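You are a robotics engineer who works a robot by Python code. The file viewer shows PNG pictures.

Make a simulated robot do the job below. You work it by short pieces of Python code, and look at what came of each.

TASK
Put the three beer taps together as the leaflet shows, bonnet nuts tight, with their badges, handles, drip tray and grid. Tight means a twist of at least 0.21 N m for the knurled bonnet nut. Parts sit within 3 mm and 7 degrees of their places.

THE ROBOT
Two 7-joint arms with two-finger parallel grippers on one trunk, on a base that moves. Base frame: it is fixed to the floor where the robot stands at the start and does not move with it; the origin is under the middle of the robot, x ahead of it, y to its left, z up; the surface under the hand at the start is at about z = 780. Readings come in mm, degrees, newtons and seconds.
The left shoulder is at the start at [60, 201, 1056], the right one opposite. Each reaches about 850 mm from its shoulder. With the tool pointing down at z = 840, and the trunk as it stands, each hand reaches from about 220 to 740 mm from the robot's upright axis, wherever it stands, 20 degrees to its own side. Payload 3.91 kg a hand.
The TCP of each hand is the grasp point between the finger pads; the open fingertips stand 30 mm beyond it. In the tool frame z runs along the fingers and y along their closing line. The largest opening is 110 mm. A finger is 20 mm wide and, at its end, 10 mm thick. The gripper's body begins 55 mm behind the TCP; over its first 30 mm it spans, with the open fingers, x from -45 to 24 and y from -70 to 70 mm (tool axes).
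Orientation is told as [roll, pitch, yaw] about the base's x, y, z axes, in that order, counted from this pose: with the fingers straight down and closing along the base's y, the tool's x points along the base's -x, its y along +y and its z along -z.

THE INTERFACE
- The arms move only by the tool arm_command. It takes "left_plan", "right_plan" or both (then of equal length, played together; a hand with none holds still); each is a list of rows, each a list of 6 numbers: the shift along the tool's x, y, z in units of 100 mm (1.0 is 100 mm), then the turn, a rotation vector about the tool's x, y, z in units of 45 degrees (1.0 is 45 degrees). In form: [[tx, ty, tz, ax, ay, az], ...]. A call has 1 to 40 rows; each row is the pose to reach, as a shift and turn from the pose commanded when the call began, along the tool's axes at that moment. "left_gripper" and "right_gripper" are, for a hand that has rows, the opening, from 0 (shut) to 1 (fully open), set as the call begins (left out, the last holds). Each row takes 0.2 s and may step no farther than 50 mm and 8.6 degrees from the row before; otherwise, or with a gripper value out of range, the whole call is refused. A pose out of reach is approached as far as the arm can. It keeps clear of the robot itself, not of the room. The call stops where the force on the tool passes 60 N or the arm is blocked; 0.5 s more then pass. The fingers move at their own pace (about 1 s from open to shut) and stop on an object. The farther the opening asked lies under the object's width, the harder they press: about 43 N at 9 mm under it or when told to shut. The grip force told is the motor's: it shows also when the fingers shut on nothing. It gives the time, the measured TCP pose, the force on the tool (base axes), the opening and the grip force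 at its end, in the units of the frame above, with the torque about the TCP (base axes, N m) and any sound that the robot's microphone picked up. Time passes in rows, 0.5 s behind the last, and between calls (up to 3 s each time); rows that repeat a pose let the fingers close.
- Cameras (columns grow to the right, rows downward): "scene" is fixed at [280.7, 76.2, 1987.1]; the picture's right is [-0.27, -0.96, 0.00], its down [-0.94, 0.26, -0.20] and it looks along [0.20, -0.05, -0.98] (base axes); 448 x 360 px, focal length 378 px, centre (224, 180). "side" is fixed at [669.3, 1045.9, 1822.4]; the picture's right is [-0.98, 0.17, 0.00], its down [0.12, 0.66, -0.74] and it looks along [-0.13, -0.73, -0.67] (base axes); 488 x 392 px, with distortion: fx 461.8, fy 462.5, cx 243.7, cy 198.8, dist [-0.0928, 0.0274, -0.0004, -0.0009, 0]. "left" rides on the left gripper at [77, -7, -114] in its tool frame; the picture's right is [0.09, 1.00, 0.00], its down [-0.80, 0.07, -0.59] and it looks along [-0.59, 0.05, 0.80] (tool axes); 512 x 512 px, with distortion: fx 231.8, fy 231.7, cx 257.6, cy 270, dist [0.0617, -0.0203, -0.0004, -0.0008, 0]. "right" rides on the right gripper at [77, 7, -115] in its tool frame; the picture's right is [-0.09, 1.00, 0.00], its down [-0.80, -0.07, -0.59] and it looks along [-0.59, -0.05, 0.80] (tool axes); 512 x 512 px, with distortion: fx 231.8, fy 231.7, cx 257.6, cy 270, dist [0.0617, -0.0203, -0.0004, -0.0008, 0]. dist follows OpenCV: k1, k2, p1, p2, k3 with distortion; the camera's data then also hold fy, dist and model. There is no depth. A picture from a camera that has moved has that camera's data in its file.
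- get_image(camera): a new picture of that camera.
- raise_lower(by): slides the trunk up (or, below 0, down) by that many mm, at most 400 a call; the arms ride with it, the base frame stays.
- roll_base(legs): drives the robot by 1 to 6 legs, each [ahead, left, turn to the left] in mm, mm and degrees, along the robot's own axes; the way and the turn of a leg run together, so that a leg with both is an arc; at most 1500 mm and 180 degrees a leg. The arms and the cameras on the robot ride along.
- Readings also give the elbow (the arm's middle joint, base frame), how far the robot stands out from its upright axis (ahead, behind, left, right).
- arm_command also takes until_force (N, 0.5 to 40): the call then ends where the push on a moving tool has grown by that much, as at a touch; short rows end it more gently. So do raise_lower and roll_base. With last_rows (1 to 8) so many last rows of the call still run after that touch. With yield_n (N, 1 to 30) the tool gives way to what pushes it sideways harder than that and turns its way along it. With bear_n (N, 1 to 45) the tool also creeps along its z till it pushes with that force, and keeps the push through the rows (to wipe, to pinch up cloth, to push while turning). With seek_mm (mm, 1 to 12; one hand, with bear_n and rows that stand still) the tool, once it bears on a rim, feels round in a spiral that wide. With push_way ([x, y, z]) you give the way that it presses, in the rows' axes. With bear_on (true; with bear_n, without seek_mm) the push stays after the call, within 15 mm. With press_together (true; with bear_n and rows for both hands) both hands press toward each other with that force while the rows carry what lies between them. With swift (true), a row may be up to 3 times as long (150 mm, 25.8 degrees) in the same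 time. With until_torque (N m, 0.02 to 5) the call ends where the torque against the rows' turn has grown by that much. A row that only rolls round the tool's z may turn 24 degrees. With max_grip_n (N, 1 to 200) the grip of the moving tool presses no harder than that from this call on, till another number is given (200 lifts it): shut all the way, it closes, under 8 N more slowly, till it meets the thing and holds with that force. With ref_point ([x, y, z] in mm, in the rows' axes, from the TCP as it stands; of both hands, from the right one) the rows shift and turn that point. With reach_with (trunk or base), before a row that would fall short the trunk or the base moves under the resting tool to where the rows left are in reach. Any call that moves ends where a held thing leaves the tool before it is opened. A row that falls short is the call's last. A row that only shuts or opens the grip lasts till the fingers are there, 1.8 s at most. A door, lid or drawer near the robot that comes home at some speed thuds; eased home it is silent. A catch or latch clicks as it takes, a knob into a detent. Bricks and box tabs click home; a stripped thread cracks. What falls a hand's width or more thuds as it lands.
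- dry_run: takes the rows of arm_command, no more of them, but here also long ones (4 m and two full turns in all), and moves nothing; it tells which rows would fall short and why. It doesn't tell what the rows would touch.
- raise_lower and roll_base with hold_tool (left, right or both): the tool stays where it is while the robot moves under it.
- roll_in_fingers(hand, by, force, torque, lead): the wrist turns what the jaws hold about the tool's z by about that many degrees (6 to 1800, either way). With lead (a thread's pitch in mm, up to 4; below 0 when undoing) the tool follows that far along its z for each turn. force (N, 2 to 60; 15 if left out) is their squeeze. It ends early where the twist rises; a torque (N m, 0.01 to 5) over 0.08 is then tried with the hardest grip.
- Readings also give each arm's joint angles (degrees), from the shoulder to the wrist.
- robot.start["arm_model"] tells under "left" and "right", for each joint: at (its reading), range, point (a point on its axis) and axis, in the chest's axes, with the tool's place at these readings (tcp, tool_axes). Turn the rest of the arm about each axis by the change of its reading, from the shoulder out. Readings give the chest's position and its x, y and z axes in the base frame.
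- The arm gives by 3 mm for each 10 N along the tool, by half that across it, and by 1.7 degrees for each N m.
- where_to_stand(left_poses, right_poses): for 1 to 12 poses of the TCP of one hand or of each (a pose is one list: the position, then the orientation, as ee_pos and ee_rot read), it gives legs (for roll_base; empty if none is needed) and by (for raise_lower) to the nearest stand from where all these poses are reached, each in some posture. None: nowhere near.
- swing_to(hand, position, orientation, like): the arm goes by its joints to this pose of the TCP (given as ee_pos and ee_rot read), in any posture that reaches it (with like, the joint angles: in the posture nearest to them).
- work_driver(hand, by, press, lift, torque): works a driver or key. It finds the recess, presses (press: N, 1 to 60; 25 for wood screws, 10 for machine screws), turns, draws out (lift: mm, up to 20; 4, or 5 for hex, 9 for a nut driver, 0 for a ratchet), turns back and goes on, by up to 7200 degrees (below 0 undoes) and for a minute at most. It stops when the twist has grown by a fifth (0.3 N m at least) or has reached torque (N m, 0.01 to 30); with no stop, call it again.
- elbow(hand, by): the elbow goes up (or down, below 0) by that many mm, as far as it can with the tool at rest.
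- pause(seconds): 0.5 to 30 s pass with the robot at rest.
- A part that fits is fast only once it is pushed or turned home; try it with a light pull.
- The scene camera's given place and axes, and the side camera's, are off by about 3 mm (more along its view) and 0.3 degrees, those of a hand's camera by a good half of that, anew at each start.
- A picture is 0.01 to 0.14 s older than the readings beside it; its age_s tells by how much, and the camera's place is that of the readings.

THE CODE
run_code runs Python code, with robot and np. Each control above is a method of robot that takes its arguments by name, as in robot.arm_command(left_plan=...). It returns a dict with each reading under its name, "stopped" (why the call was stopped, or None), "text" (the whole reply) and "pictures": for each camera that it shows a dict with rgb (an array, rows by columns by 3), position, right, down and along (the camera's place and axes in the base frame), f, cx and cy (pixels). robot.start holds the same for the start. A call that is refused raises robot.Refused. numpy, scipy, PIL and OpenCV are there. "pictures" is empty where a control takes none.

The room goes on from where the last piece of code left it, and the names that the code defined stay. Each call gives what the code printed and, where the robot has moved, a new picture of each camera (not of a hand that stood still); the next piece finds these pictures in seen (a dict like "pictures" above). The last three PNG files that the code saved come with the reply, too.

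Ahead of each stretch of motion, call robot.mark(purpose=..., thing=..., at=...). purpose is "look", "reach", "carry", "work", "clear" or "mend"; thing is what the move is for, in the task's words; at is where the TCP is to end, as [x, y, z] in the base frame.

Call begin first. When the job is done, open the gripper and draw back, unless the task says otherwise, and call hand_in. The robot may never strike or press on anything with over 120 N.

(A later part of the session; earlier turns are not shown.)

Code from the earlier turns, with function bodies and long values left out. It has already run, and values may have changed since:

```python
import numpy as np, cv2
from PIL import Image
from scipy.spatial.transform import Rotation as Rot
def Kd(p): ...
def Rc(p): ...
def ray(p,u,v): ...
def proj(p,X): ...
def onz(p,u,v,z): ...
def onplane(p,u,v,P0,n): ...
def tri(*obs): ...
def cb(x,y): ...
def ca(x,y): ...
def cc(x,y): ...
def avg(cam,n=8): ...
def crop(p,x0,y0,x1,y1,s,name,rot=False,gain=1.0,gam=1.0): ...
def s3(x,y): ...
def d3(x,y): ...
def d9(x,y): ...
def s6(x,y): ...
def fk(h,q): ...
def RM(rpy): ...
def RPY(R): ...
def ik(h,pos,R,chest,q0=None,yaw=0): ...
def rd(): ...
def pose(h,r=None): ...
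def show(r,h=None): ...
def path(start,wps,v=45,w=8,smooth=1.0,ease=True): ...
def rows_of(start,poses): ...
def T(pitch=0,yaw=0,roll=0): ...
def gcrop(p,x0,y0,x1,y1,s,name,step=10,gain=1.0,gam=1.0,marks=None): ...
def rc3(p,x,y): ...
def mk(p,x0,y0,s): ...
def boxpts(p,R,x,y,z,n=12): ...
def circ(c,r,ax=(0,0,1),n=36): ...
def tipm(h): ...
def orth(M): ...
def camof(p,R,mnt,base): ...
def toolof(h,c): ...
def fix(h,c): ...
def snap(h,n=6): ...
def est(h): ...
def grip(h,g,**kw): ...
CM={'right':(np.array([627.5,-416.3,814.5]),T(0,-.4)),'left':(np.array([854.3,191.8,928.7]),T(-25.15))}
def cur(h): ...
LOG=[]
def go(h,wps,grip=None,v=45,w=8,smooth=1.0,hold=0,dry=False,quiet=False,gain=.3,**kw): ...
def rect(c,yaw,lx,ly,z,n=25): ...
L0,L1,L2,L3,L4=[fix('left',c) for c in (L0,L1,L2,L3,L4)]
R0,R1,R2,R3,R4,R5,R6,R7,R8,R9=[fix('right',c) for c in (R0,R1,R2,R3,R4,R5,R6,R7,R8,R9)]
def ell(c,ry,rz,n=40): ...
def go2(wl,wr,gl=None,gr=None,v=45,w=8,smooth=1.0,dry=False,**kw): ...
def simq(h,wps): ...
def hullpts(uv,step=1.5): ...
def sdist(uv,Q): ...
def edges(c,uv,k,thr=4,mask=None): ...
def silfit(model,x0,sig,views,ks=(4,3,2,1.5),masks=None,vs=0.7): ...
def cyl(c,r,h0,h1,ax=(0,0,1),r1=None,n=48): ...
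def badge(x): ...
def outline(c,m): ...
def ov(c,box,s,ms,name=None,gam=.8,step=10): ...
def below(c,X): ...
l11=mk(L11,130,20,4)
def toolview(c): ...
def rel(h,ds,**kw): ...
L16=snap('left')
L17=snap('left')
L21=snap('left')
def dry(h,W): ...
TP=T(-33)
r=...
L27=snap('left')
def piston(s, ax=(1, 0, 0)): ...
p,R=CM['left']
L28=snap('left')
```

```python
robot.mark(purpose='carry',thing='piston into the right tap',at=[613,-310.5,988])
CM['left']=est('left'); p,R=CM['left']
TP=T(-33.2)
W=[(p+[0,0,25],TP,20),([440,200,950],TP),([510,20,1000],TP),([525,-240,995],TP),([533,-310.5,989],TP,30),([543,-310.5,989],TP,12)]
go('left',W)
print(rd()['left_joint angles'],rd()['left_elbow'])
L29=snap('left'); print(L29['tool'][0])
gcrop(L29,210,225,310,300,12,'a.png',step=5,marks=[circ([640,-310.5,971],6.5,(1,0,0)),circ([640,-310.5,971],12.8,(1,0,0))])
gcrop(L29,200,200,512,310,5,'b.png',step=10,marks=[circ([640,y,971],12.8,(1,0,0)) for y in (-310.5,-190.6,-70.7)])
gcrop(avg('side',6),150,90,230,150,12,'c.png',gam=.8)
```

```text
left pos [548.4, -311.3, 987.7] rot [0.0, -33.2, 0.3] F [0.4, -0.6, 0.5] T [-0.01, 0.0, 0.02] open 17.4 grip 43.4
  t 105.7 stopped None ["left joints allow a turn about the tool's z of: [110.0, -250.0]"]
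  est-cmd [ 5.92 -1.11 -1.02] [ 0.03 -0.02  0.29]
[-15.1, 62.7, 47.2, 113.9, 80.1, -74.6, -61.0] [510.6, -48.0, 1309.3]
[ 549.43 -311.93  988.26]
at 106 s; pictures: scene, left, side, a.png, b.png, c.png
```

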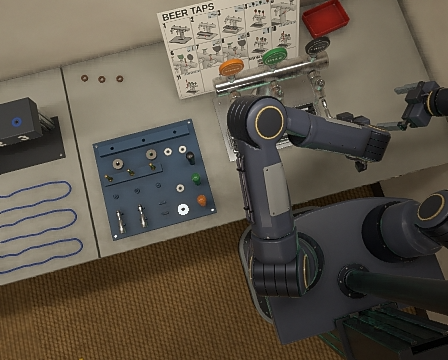

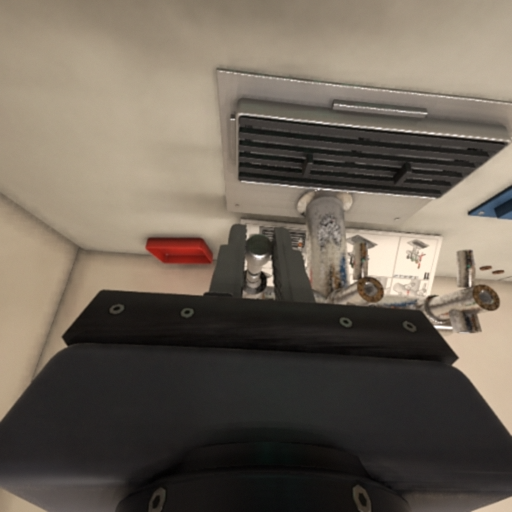

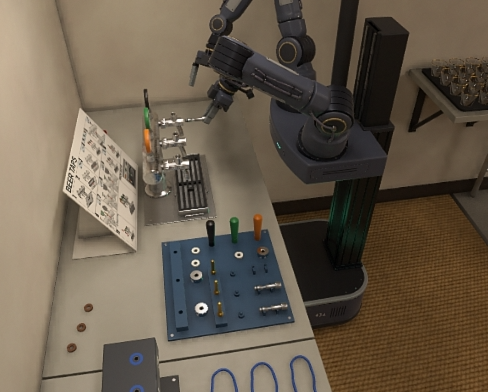

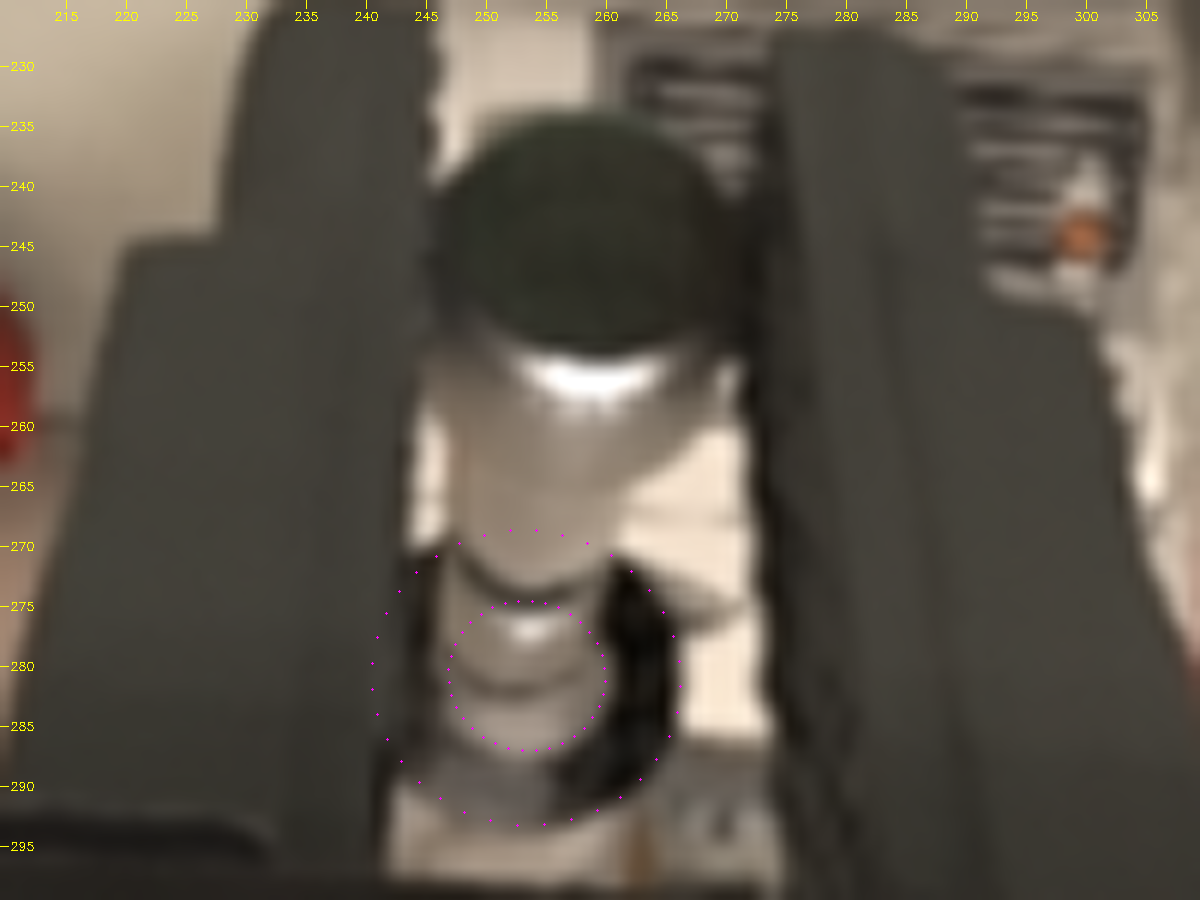

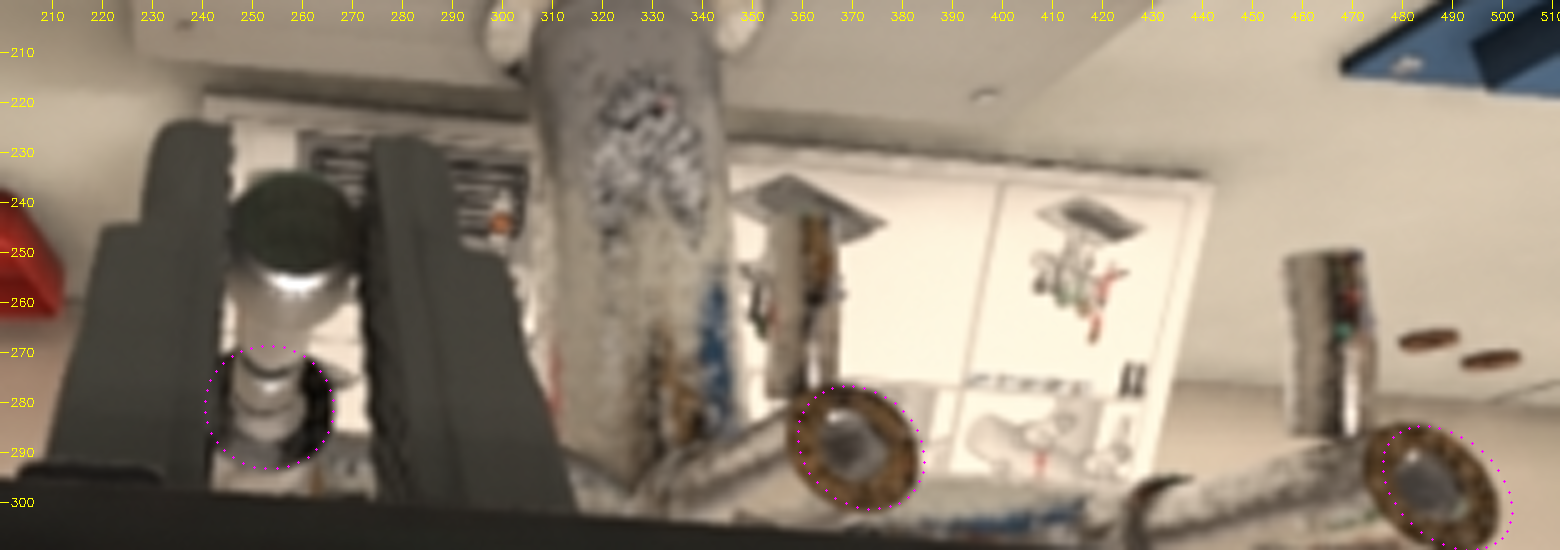

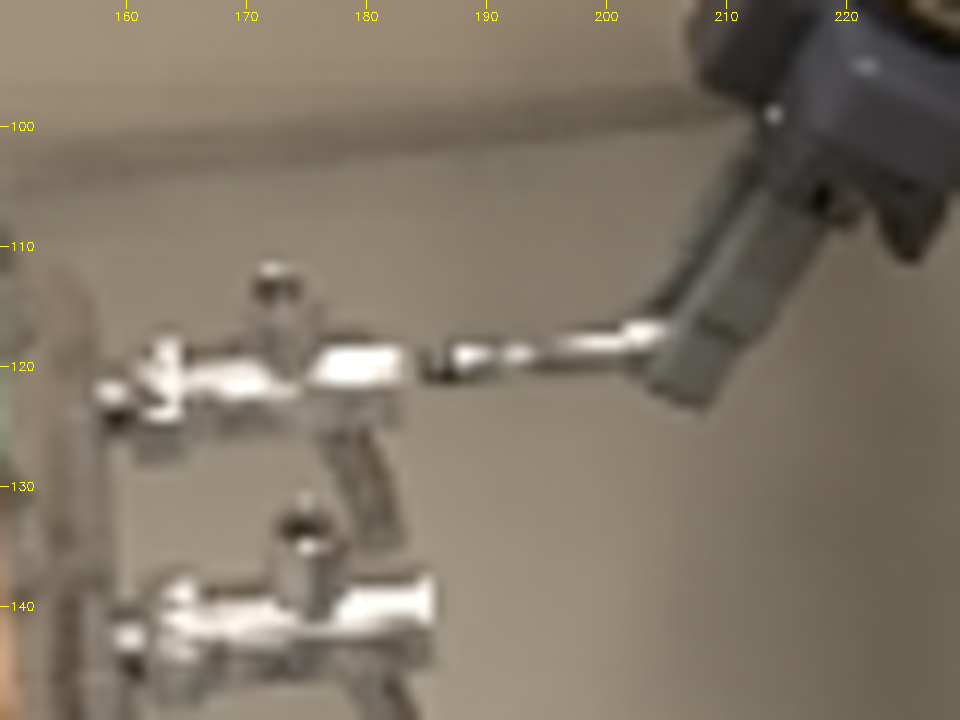

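```python
tp=L29['tool'][0]
mouth=onplane(L29,253.6,281.0,[640.5,0,0],[1,0,0]); ring=onplane(L29,252.3,276.3,[tp[0]+78.7,0,0],[1,0,0]); head=onplane(L29,259,244,[tp[0]+10.5,0,0],[1,0,0])
print(mouth,ring,head)
print(onplane(L28,251.8,276,[503.5,0,0],[1,0,0]),onplane(L28,259,243.5,[435.3,0,0],[1,0,0]))
print(tri((L29,370.2,288.6),(R1,297.8,202.8),(L1,67.7,196)),tri((L29,486,296.5),(R1,358.7,198.2),(L1,144.3,204)))
a=gcrop(L29,235,260,275,298,22,None,step=5,gam=.7); b=gcrop(L28,235,260,275,298,22,None,step=5,gam=.7); Image.fromarray(np.hstack([a,b])).save('a.png')
```

```text
[ 640.5  -310.31  971.08] [ 628.13 -312.34  970.46] [ 559.93 -311.68  970.59]
[503.5  224.46 802.55] [435.3 226.2 802.6]
(array([ 639.18, -191.8 ,  969.47]), array([1.63, 2.64, 2.13])) (array([640.15, -71.75, 969.46]), array([1.49, 2.19, 1.34]))
at 106 s; pictures: a.png
```

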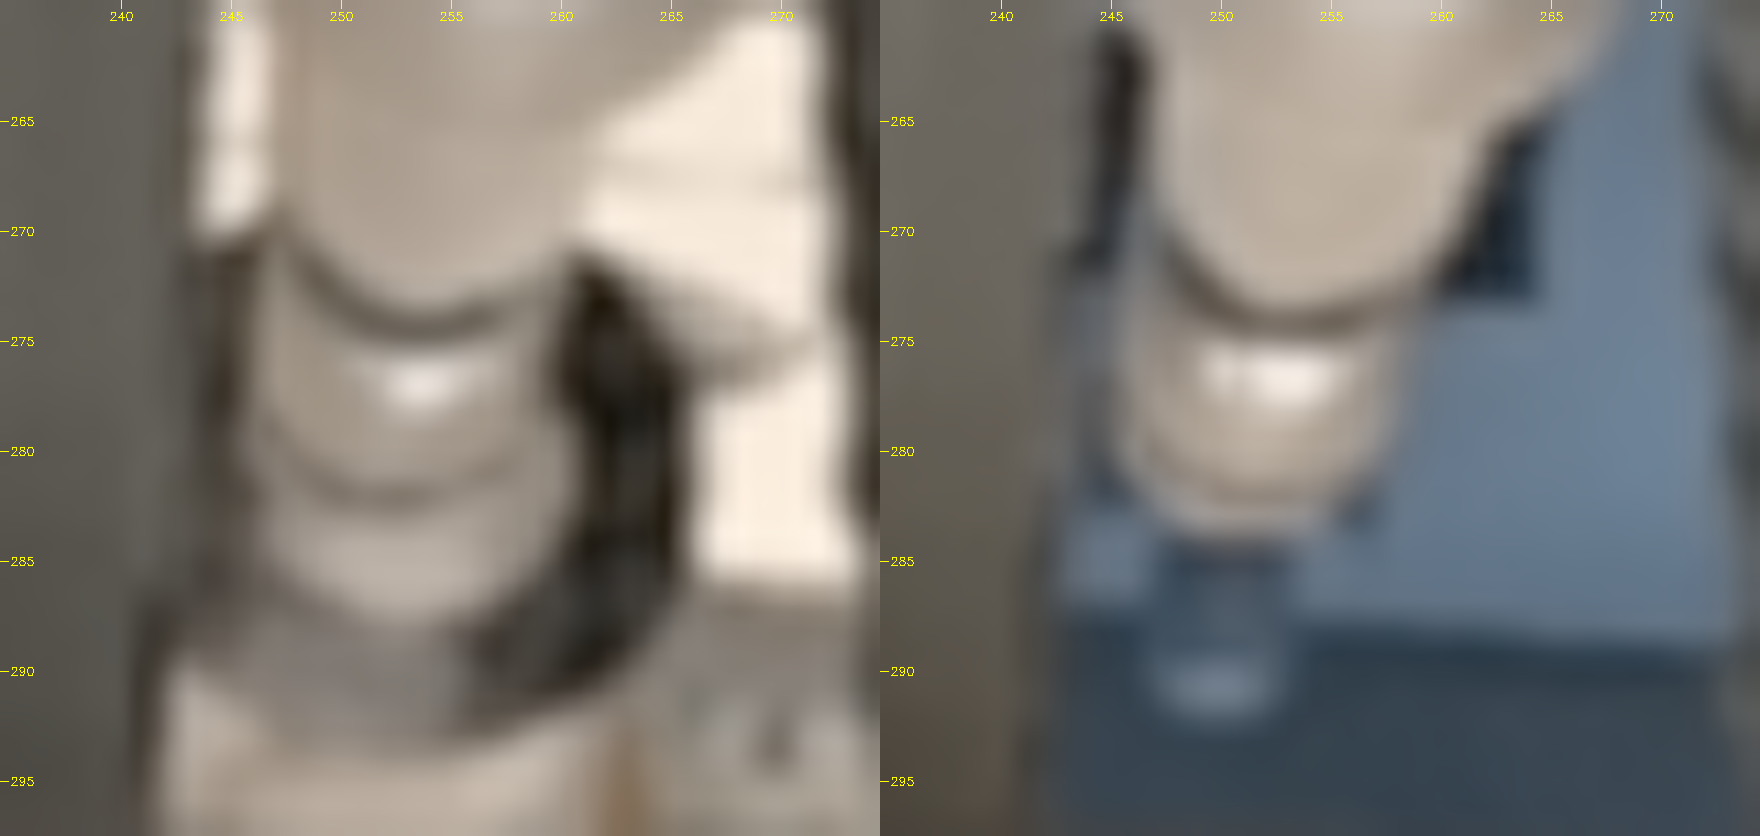

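```python
CM['left']=est('left'); p,R=CM['left']
Rz=lambda a:Rot.from_euler('z',a,degrees=True).as_matrix()
go('left',[(p+[1,1.1,.4],Rz(.45)@R,1.2)])
L30=snap('left'); print(L30['tool'][0])
a=gcrop(L30,235,260,275,298,22,'a.png',step=5,gam=.7)
```

```text
left pos [547.8, -309.0, 987.5] rot [0.1, -33.0, 0.7] F [0.9, -0.1, -0.3] T [0.0, 0.0, 0.03] open 17.4 grip 43.7
  t 106.3 stopped None ["left joints allow a turn about the tool's z of: [110.0, -250.0]"]
  est-cmd [-0.91  0.67 -0.83] [0.1  0.12 0.05]
[ 550.22 -310.69  987.6 ]
at 106 s; pictures: scene, side, a.png
```

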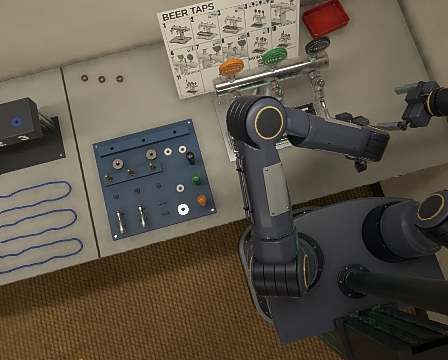

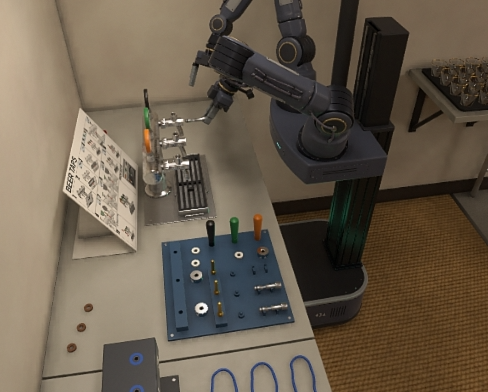

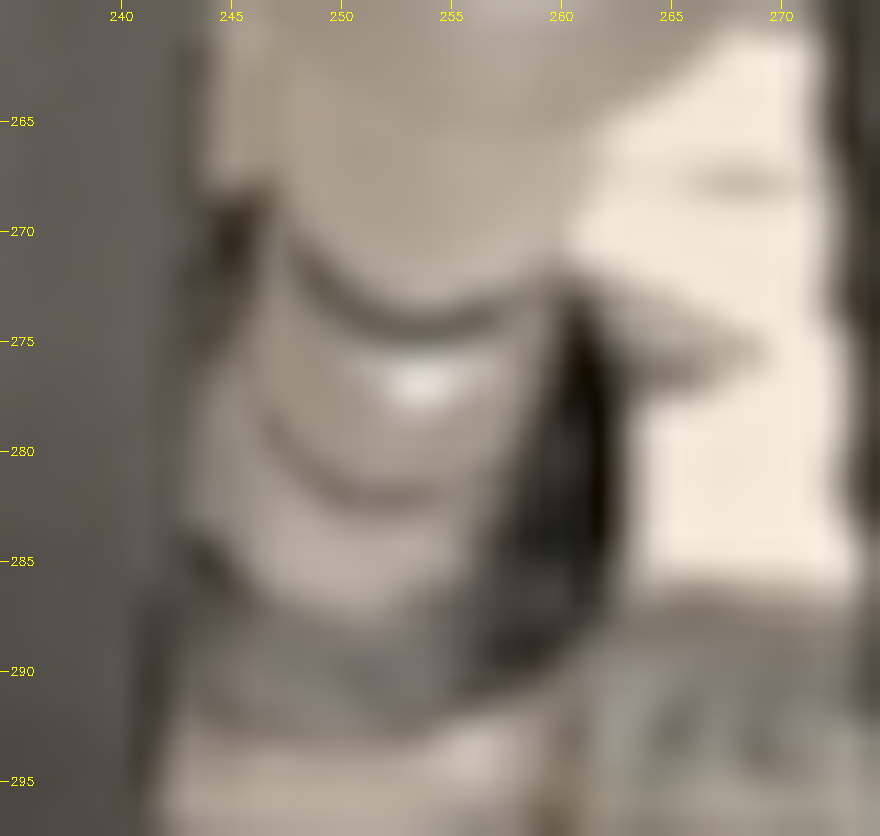

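```python
rel('left',[(3,-.6,.2,2),(30,-.6,.2,4)],until_force=9)
L31=snap('left'); print(L31['tool'][0])
gcrop(L31,225,235,285,300,14,'a.png',step=5,gam=.7)
```

```text
left pos [578.7, -310.9, 987.7] rot [0.0, -33.0, 0.5] F [-1.1, -3.2, -0.4] T [-0.07, 0.06, -0.19] open 17.4 grip 42.9
  t 108.7 stopped None ["left joints allow a turn about the tool's z of: [100.0, -260.0]"]
  est-cmd [-0.38  0.23 -0.05] [-0.12  0.06 -0.28]
[ 578.55 -309.53  987.71]
at 109 s; pictures: scene, left, side, a.png
```

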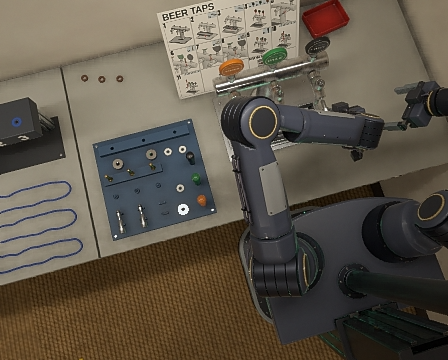

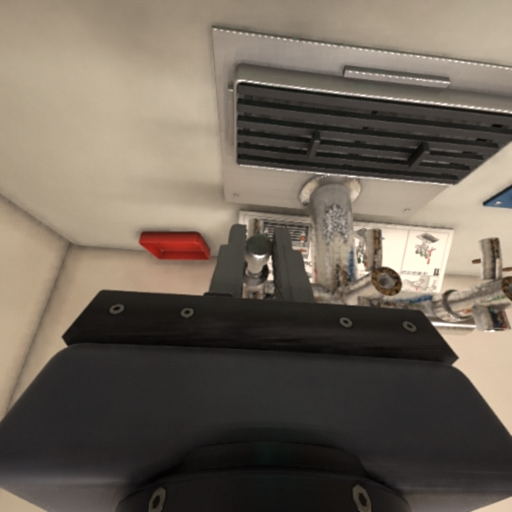

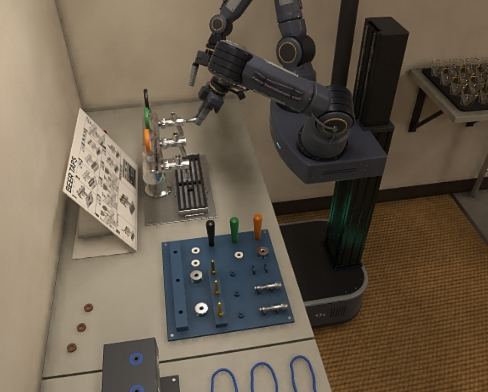

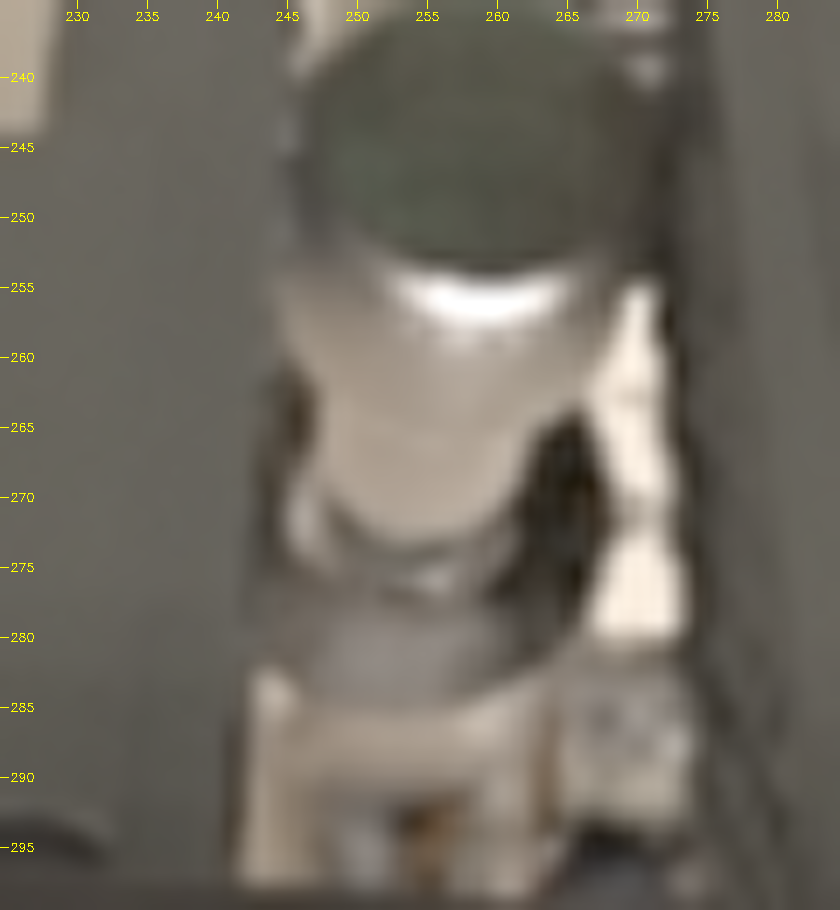

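```python
rel('left',[(4,-.6,0,4),(30,-.6,0,4),(40,-.6,0,2.5)],until_force=10)
L32=snap('left'); print(L32['tool'][0])
gcrop(L32,225,225,295,300,12,'a.png',step=5,gam=.7)
gcrop(avg('side',6),150,90,230,150,12,'c.png',gam=.8)
```

```text
left pos [614.5, -309.3, 987.1] rot [0.2, -32.9, 0.3] F [-10.2, 0.1, -0.9] T [0.02, 0.09, -0.11] open 17.4 grip 43.3
  t 111.6 stopped None ["left joints allow a turn about the tool's z of: [100.0, -270.0]"]
  est-cmd [-4.44  1.1  -0.3 ] [ 0.19  0.15 -0.09]
[ 613.88 -310.12  987.7 ]
at 112 s; pictures: scene, left, side, a.png, c.png
```

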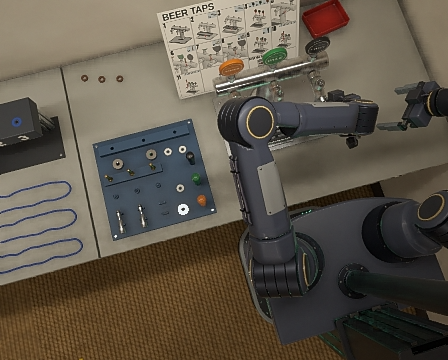

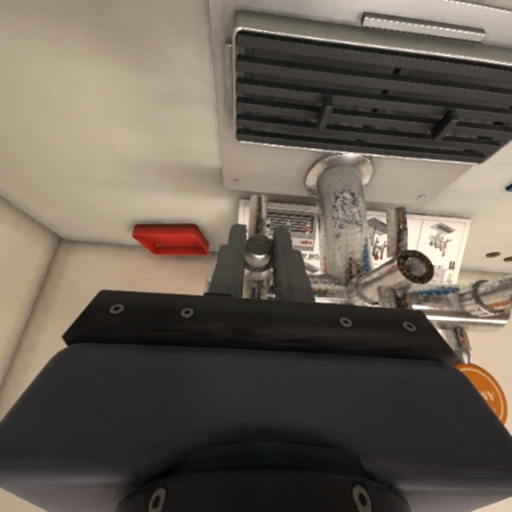

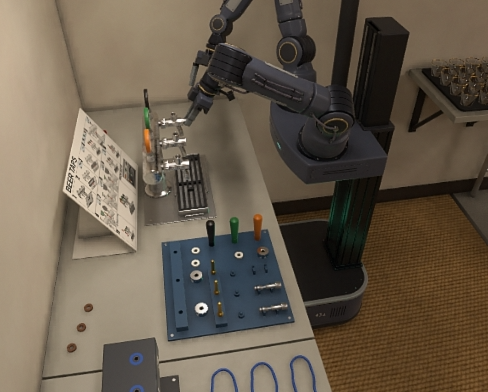

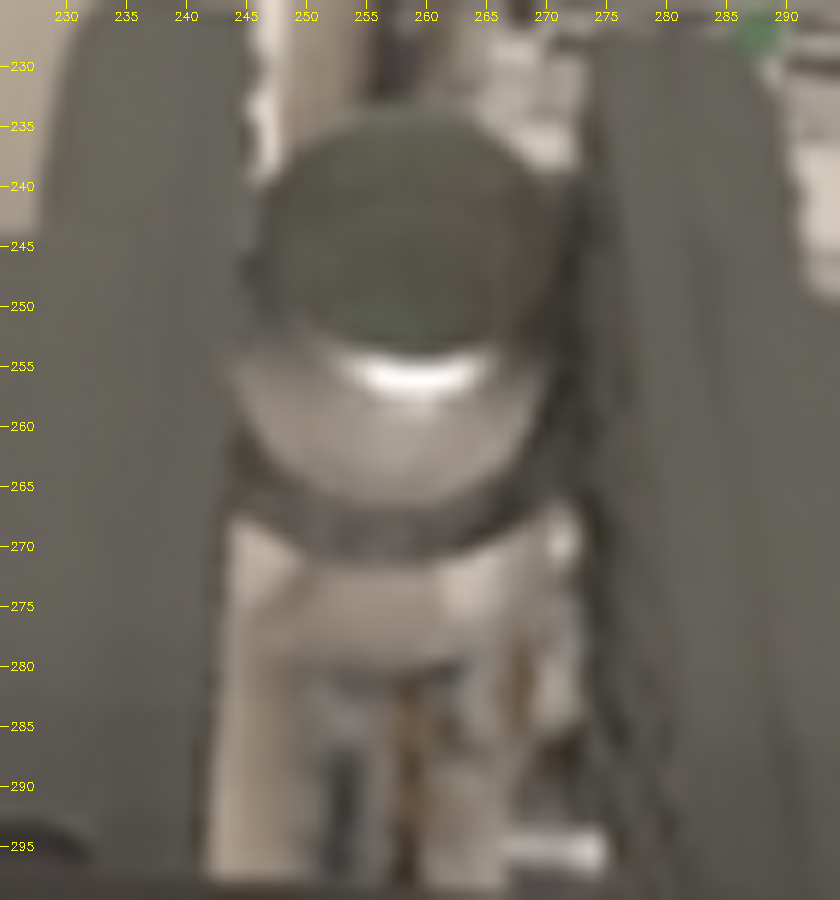

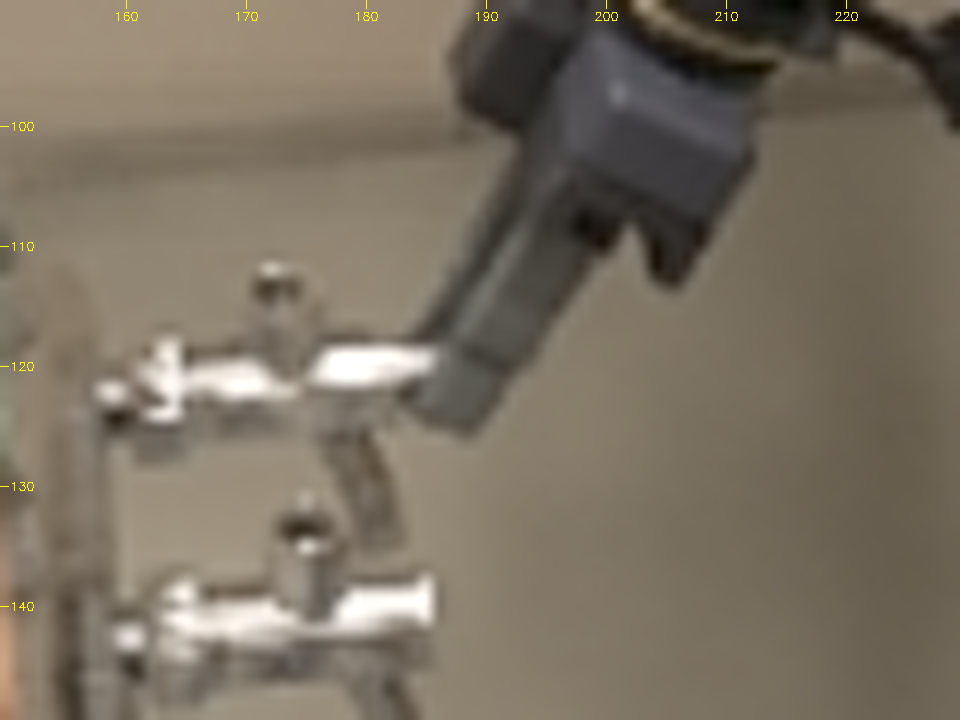

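```python
CM['left']=est('left'); p,R=CM['left']
W=[([575,-100,1040],T(-18)),([605,150,985],T(0)),([611.8,225,925],T(0)),([611.8,225,895],T(0),25)]
dry('left',[(p+[-25,0,25],R)]+W+[([611.8,225,862],T(0)),([611.8,225,960],T(0)),([671,-310,1110],T(0))])
robot.mark(purpose='clear',thing='piston',at=[590,-310,1012])
go('left',[(p+[-2.5,0,0],R,1),(p+[-25,0,25],R,15)],grip=.27)
robot.mark(purpose='reach',thing='lever for the right tap',at=[611.8,225,862])
go('left',W)
print(rd()['left_joint angles'],rd()['left_elbow'])
L33=snap('left'); print(L33['tool'][0])
gcrop(L33,200,160,400,300,7,'a.png',step=10)
gcrop(avg('side',6),150,90,230,150,12,'c.png',gam=.8)
```

```text
every row is in reach
left pos [594.2, -307.8, 1013.4] rot [0.2, -33.1, 0.6] F [-0.2, 0.0, -0.4] T [0.01, 0.0, -0.03] open 29.4 grip 0.0
  t 114.5 stopped None ["left joints allow a turn about the tool's z of: [100.0, -260.0]"]
  est-cmd [5.76 1.74 1.62] [ 0.04 -0.24  0.33]
left pos [606.7, 222.8, 893.8] rot [-0.1, -0.1, 0.2] F [0.7, 0.2, -1.1] T [0.02, -0.01, 0.0] open 29.4 grip 0.0
  t 118.5 stopped None ["left joints allow a turn about the tool's z of: [0.0, -360.0]"]
  est-cmd [-4.81 -1.65 -0.53] [-0.15 -0.08  0.21]
[65.3, 53.5, 53.0, 89.4, 110.5, -63.2, -169.6] [331.2, 270.7, 1237.8]
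[607.27 223.9  895.14]
at 119 s; pictures: scene, left, side, a.png, c.png
```

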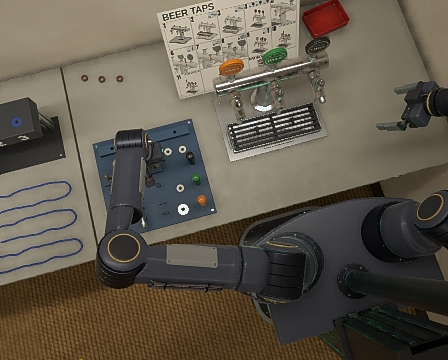

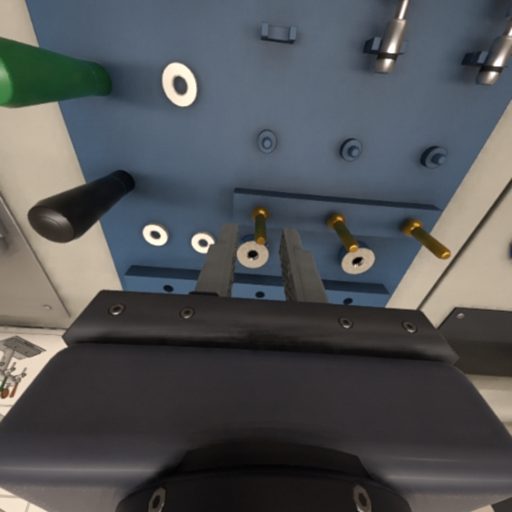

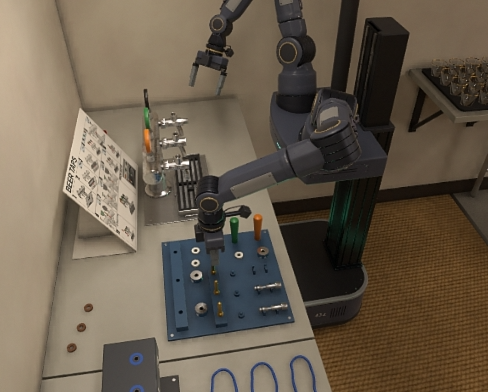

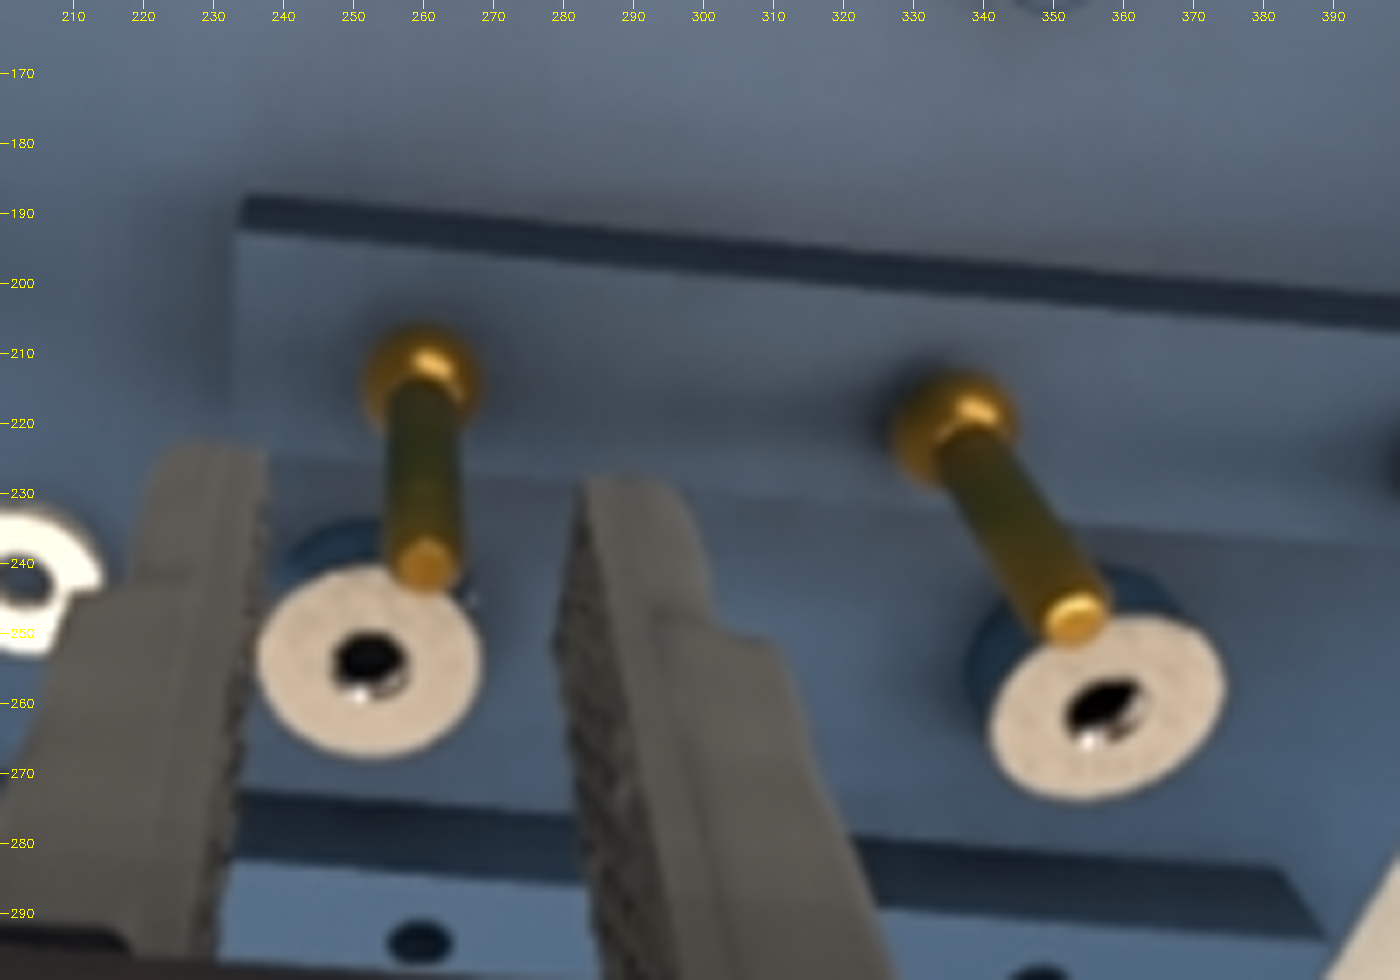

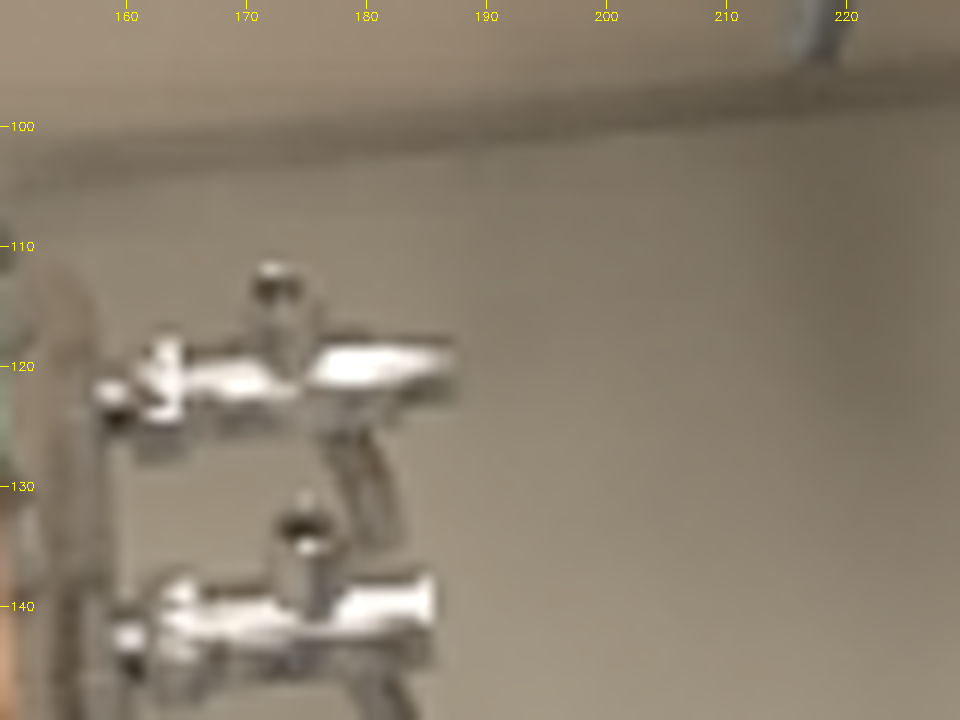

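```python
l33=mk(L33,200,160,7)
print('top',tri(l33(426,565),l11(1174,170),(L17,265.5,12.5)),'ball',tri(l33(422,380),l11(1036,196),(L17,263.5,41)))
print(onz(*l33(426,565),857.5)-L33['tool'][0],onz(*l33(422,380),811.4)-L33['tool'][0], onz(*l33(363,380),811.4),onz(*l33(481,384),811.4))
Z=T(0)
tap=([671,-310,1100],Z); up=lambda y:([620,y,1080],Z)
dry('left',[([611.8,225,862],Z),([611.8,225,960],Z),up(50),tap,([671,-310,1050],Z),tap,up(50),([657,168,900],Z),([657,168,817],Z),([657,168,900],Z),up(50),tap,up(50),([659,221,900],Z),([659,221,820],Z),up(50),tap])
dry('left',[up(50),tap,up(50),([601,99,880],Z),up(50),([671,-310,1190],Z),([671,-310,1130],Z),up(50),([435,290,900],TP),([424,295,820],TP)])
```

```text
top (array([612.11, 225.35, 858.97]), array([0.3 , 0.07, 0.24])) ball (array([612.47, 225.44, 809.44]), array([0.1 , 0.62, 0.6 ]))
[  5.68   1.84 -37.64] [  4.41   1.54 -83.74] [612.38 217.89 811.4 ] [611.54 233.07 811.4 ]
every row is in reach
left hand would fall short: row 9, 10 (row 9: joint 7 at its end (1 is at the shoulder); short by 67.0 mm and 6.0 degrees; another posture of the arm reaches the last pose; with reach_with the robot looks for a place from which the rows are in reach)
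at 119 s; pictures: scene, side
```

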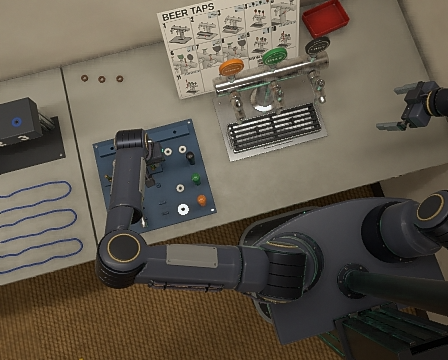

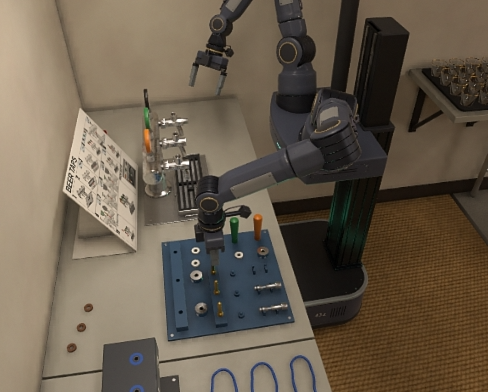

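```python
rel('left',[(4.6,1.4,-10,12),(4.6,1.4,-32,15)])
L34=snap('left'); print(L34['tool'][0])
gcrop(L34,220,190,310,300,10,'a.png',step=5)
```

```text
left pos [612.7, 224.0, 862.5] rot [-0.2, 0.0, 0.2] F [0.2, -0.7, 0.2] T [0.01, 0.0, 0.0] open 29.4 grip 0.1
  t 119.6 stopped None ["left joints allow a turn about the tool's z of: [0.0, -360.0]"]
  est-cmd [ 1.53 -0.51 -0.03] [-0.05  0.03  0.03]
[613.53 224.48 862.39]
at 120 s; pictures: scene, left, side, a.png
```

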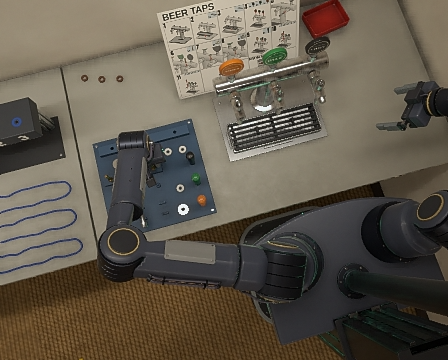

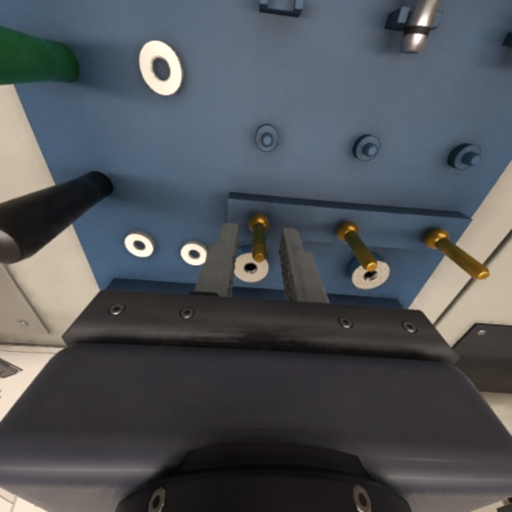

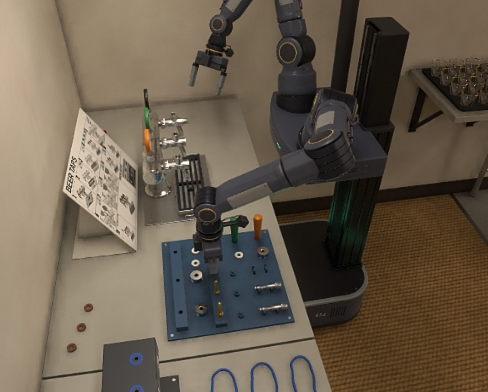

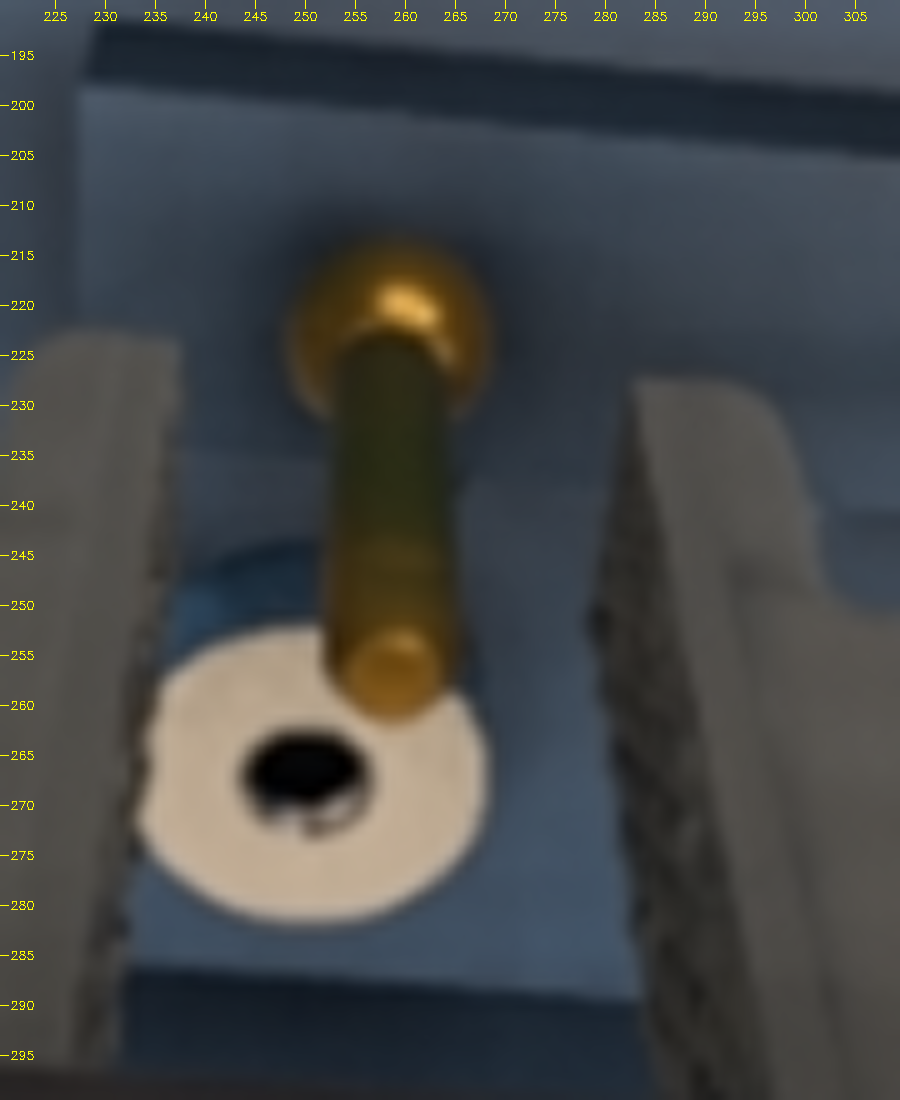

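```python
grip('left',0)
L35=snap('left')
robot.mark(purpose='carry',thing='lever into the right tap',at=[671,-310.5,1048])
CM['left']=est('left'); p,R=CM['left']
go('left',[(p+[0,0,35],R,20),([620,130,1040],Z),([650,-100,1115],Z),([668,-290,1112],Z),([669,-310.5,1104],Z,25),([669,-310.5,1094],Z,12)])
print(rd()['left_joint angles'],rd()['left_elbow'])
L36=snap('left'); print(L36['tool'][0])
a=gcrop(L36,225,170,295,275,11,None,step=5); b=gcrop(L35,225,170,295,275,11,None,step=5); Image.fromarray(np.hstack([a,b])).save('a.png')
gcrop(avg('side',6),150,70,210,130,12,'c.png',gam=.8)
```

```text
left pos [612.7, 224.5, 863.0] rot [-0.2, 0.0, 0.2] F [0.0, -0.8, 0.6] T [-0.04, -0.01, -0.01] open 7.3 grip 43.0
  t 120.4 stopped None ["left joints allow a turn about the tool's z of: [0.0, -360.0]"]
left pos [668.9, -311.7, 1090.4] rot [0.4, 0.0, -0.2] F [-1.0, 0.5, -0.6] T [-0.01, 0.03, 0.02] open 7.3 grip 43.3
  t 125.0 stopped None ["left joints allow a turn about the tool's z of: [50.0, -310.0]"]
  est-cmd [ 0.46 -0.37 -3.22] [ 0.31 -0.05 -0.2 ]
[-11.9, 64.4, 52.9, 63.6, 121.2, -90.6, -118.8] [516.0, -35.7, 1297.0]
[ 670.01 -310.03 1091.15]
at 125 s; pictures: scene, left, side, a.png, c.png
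```

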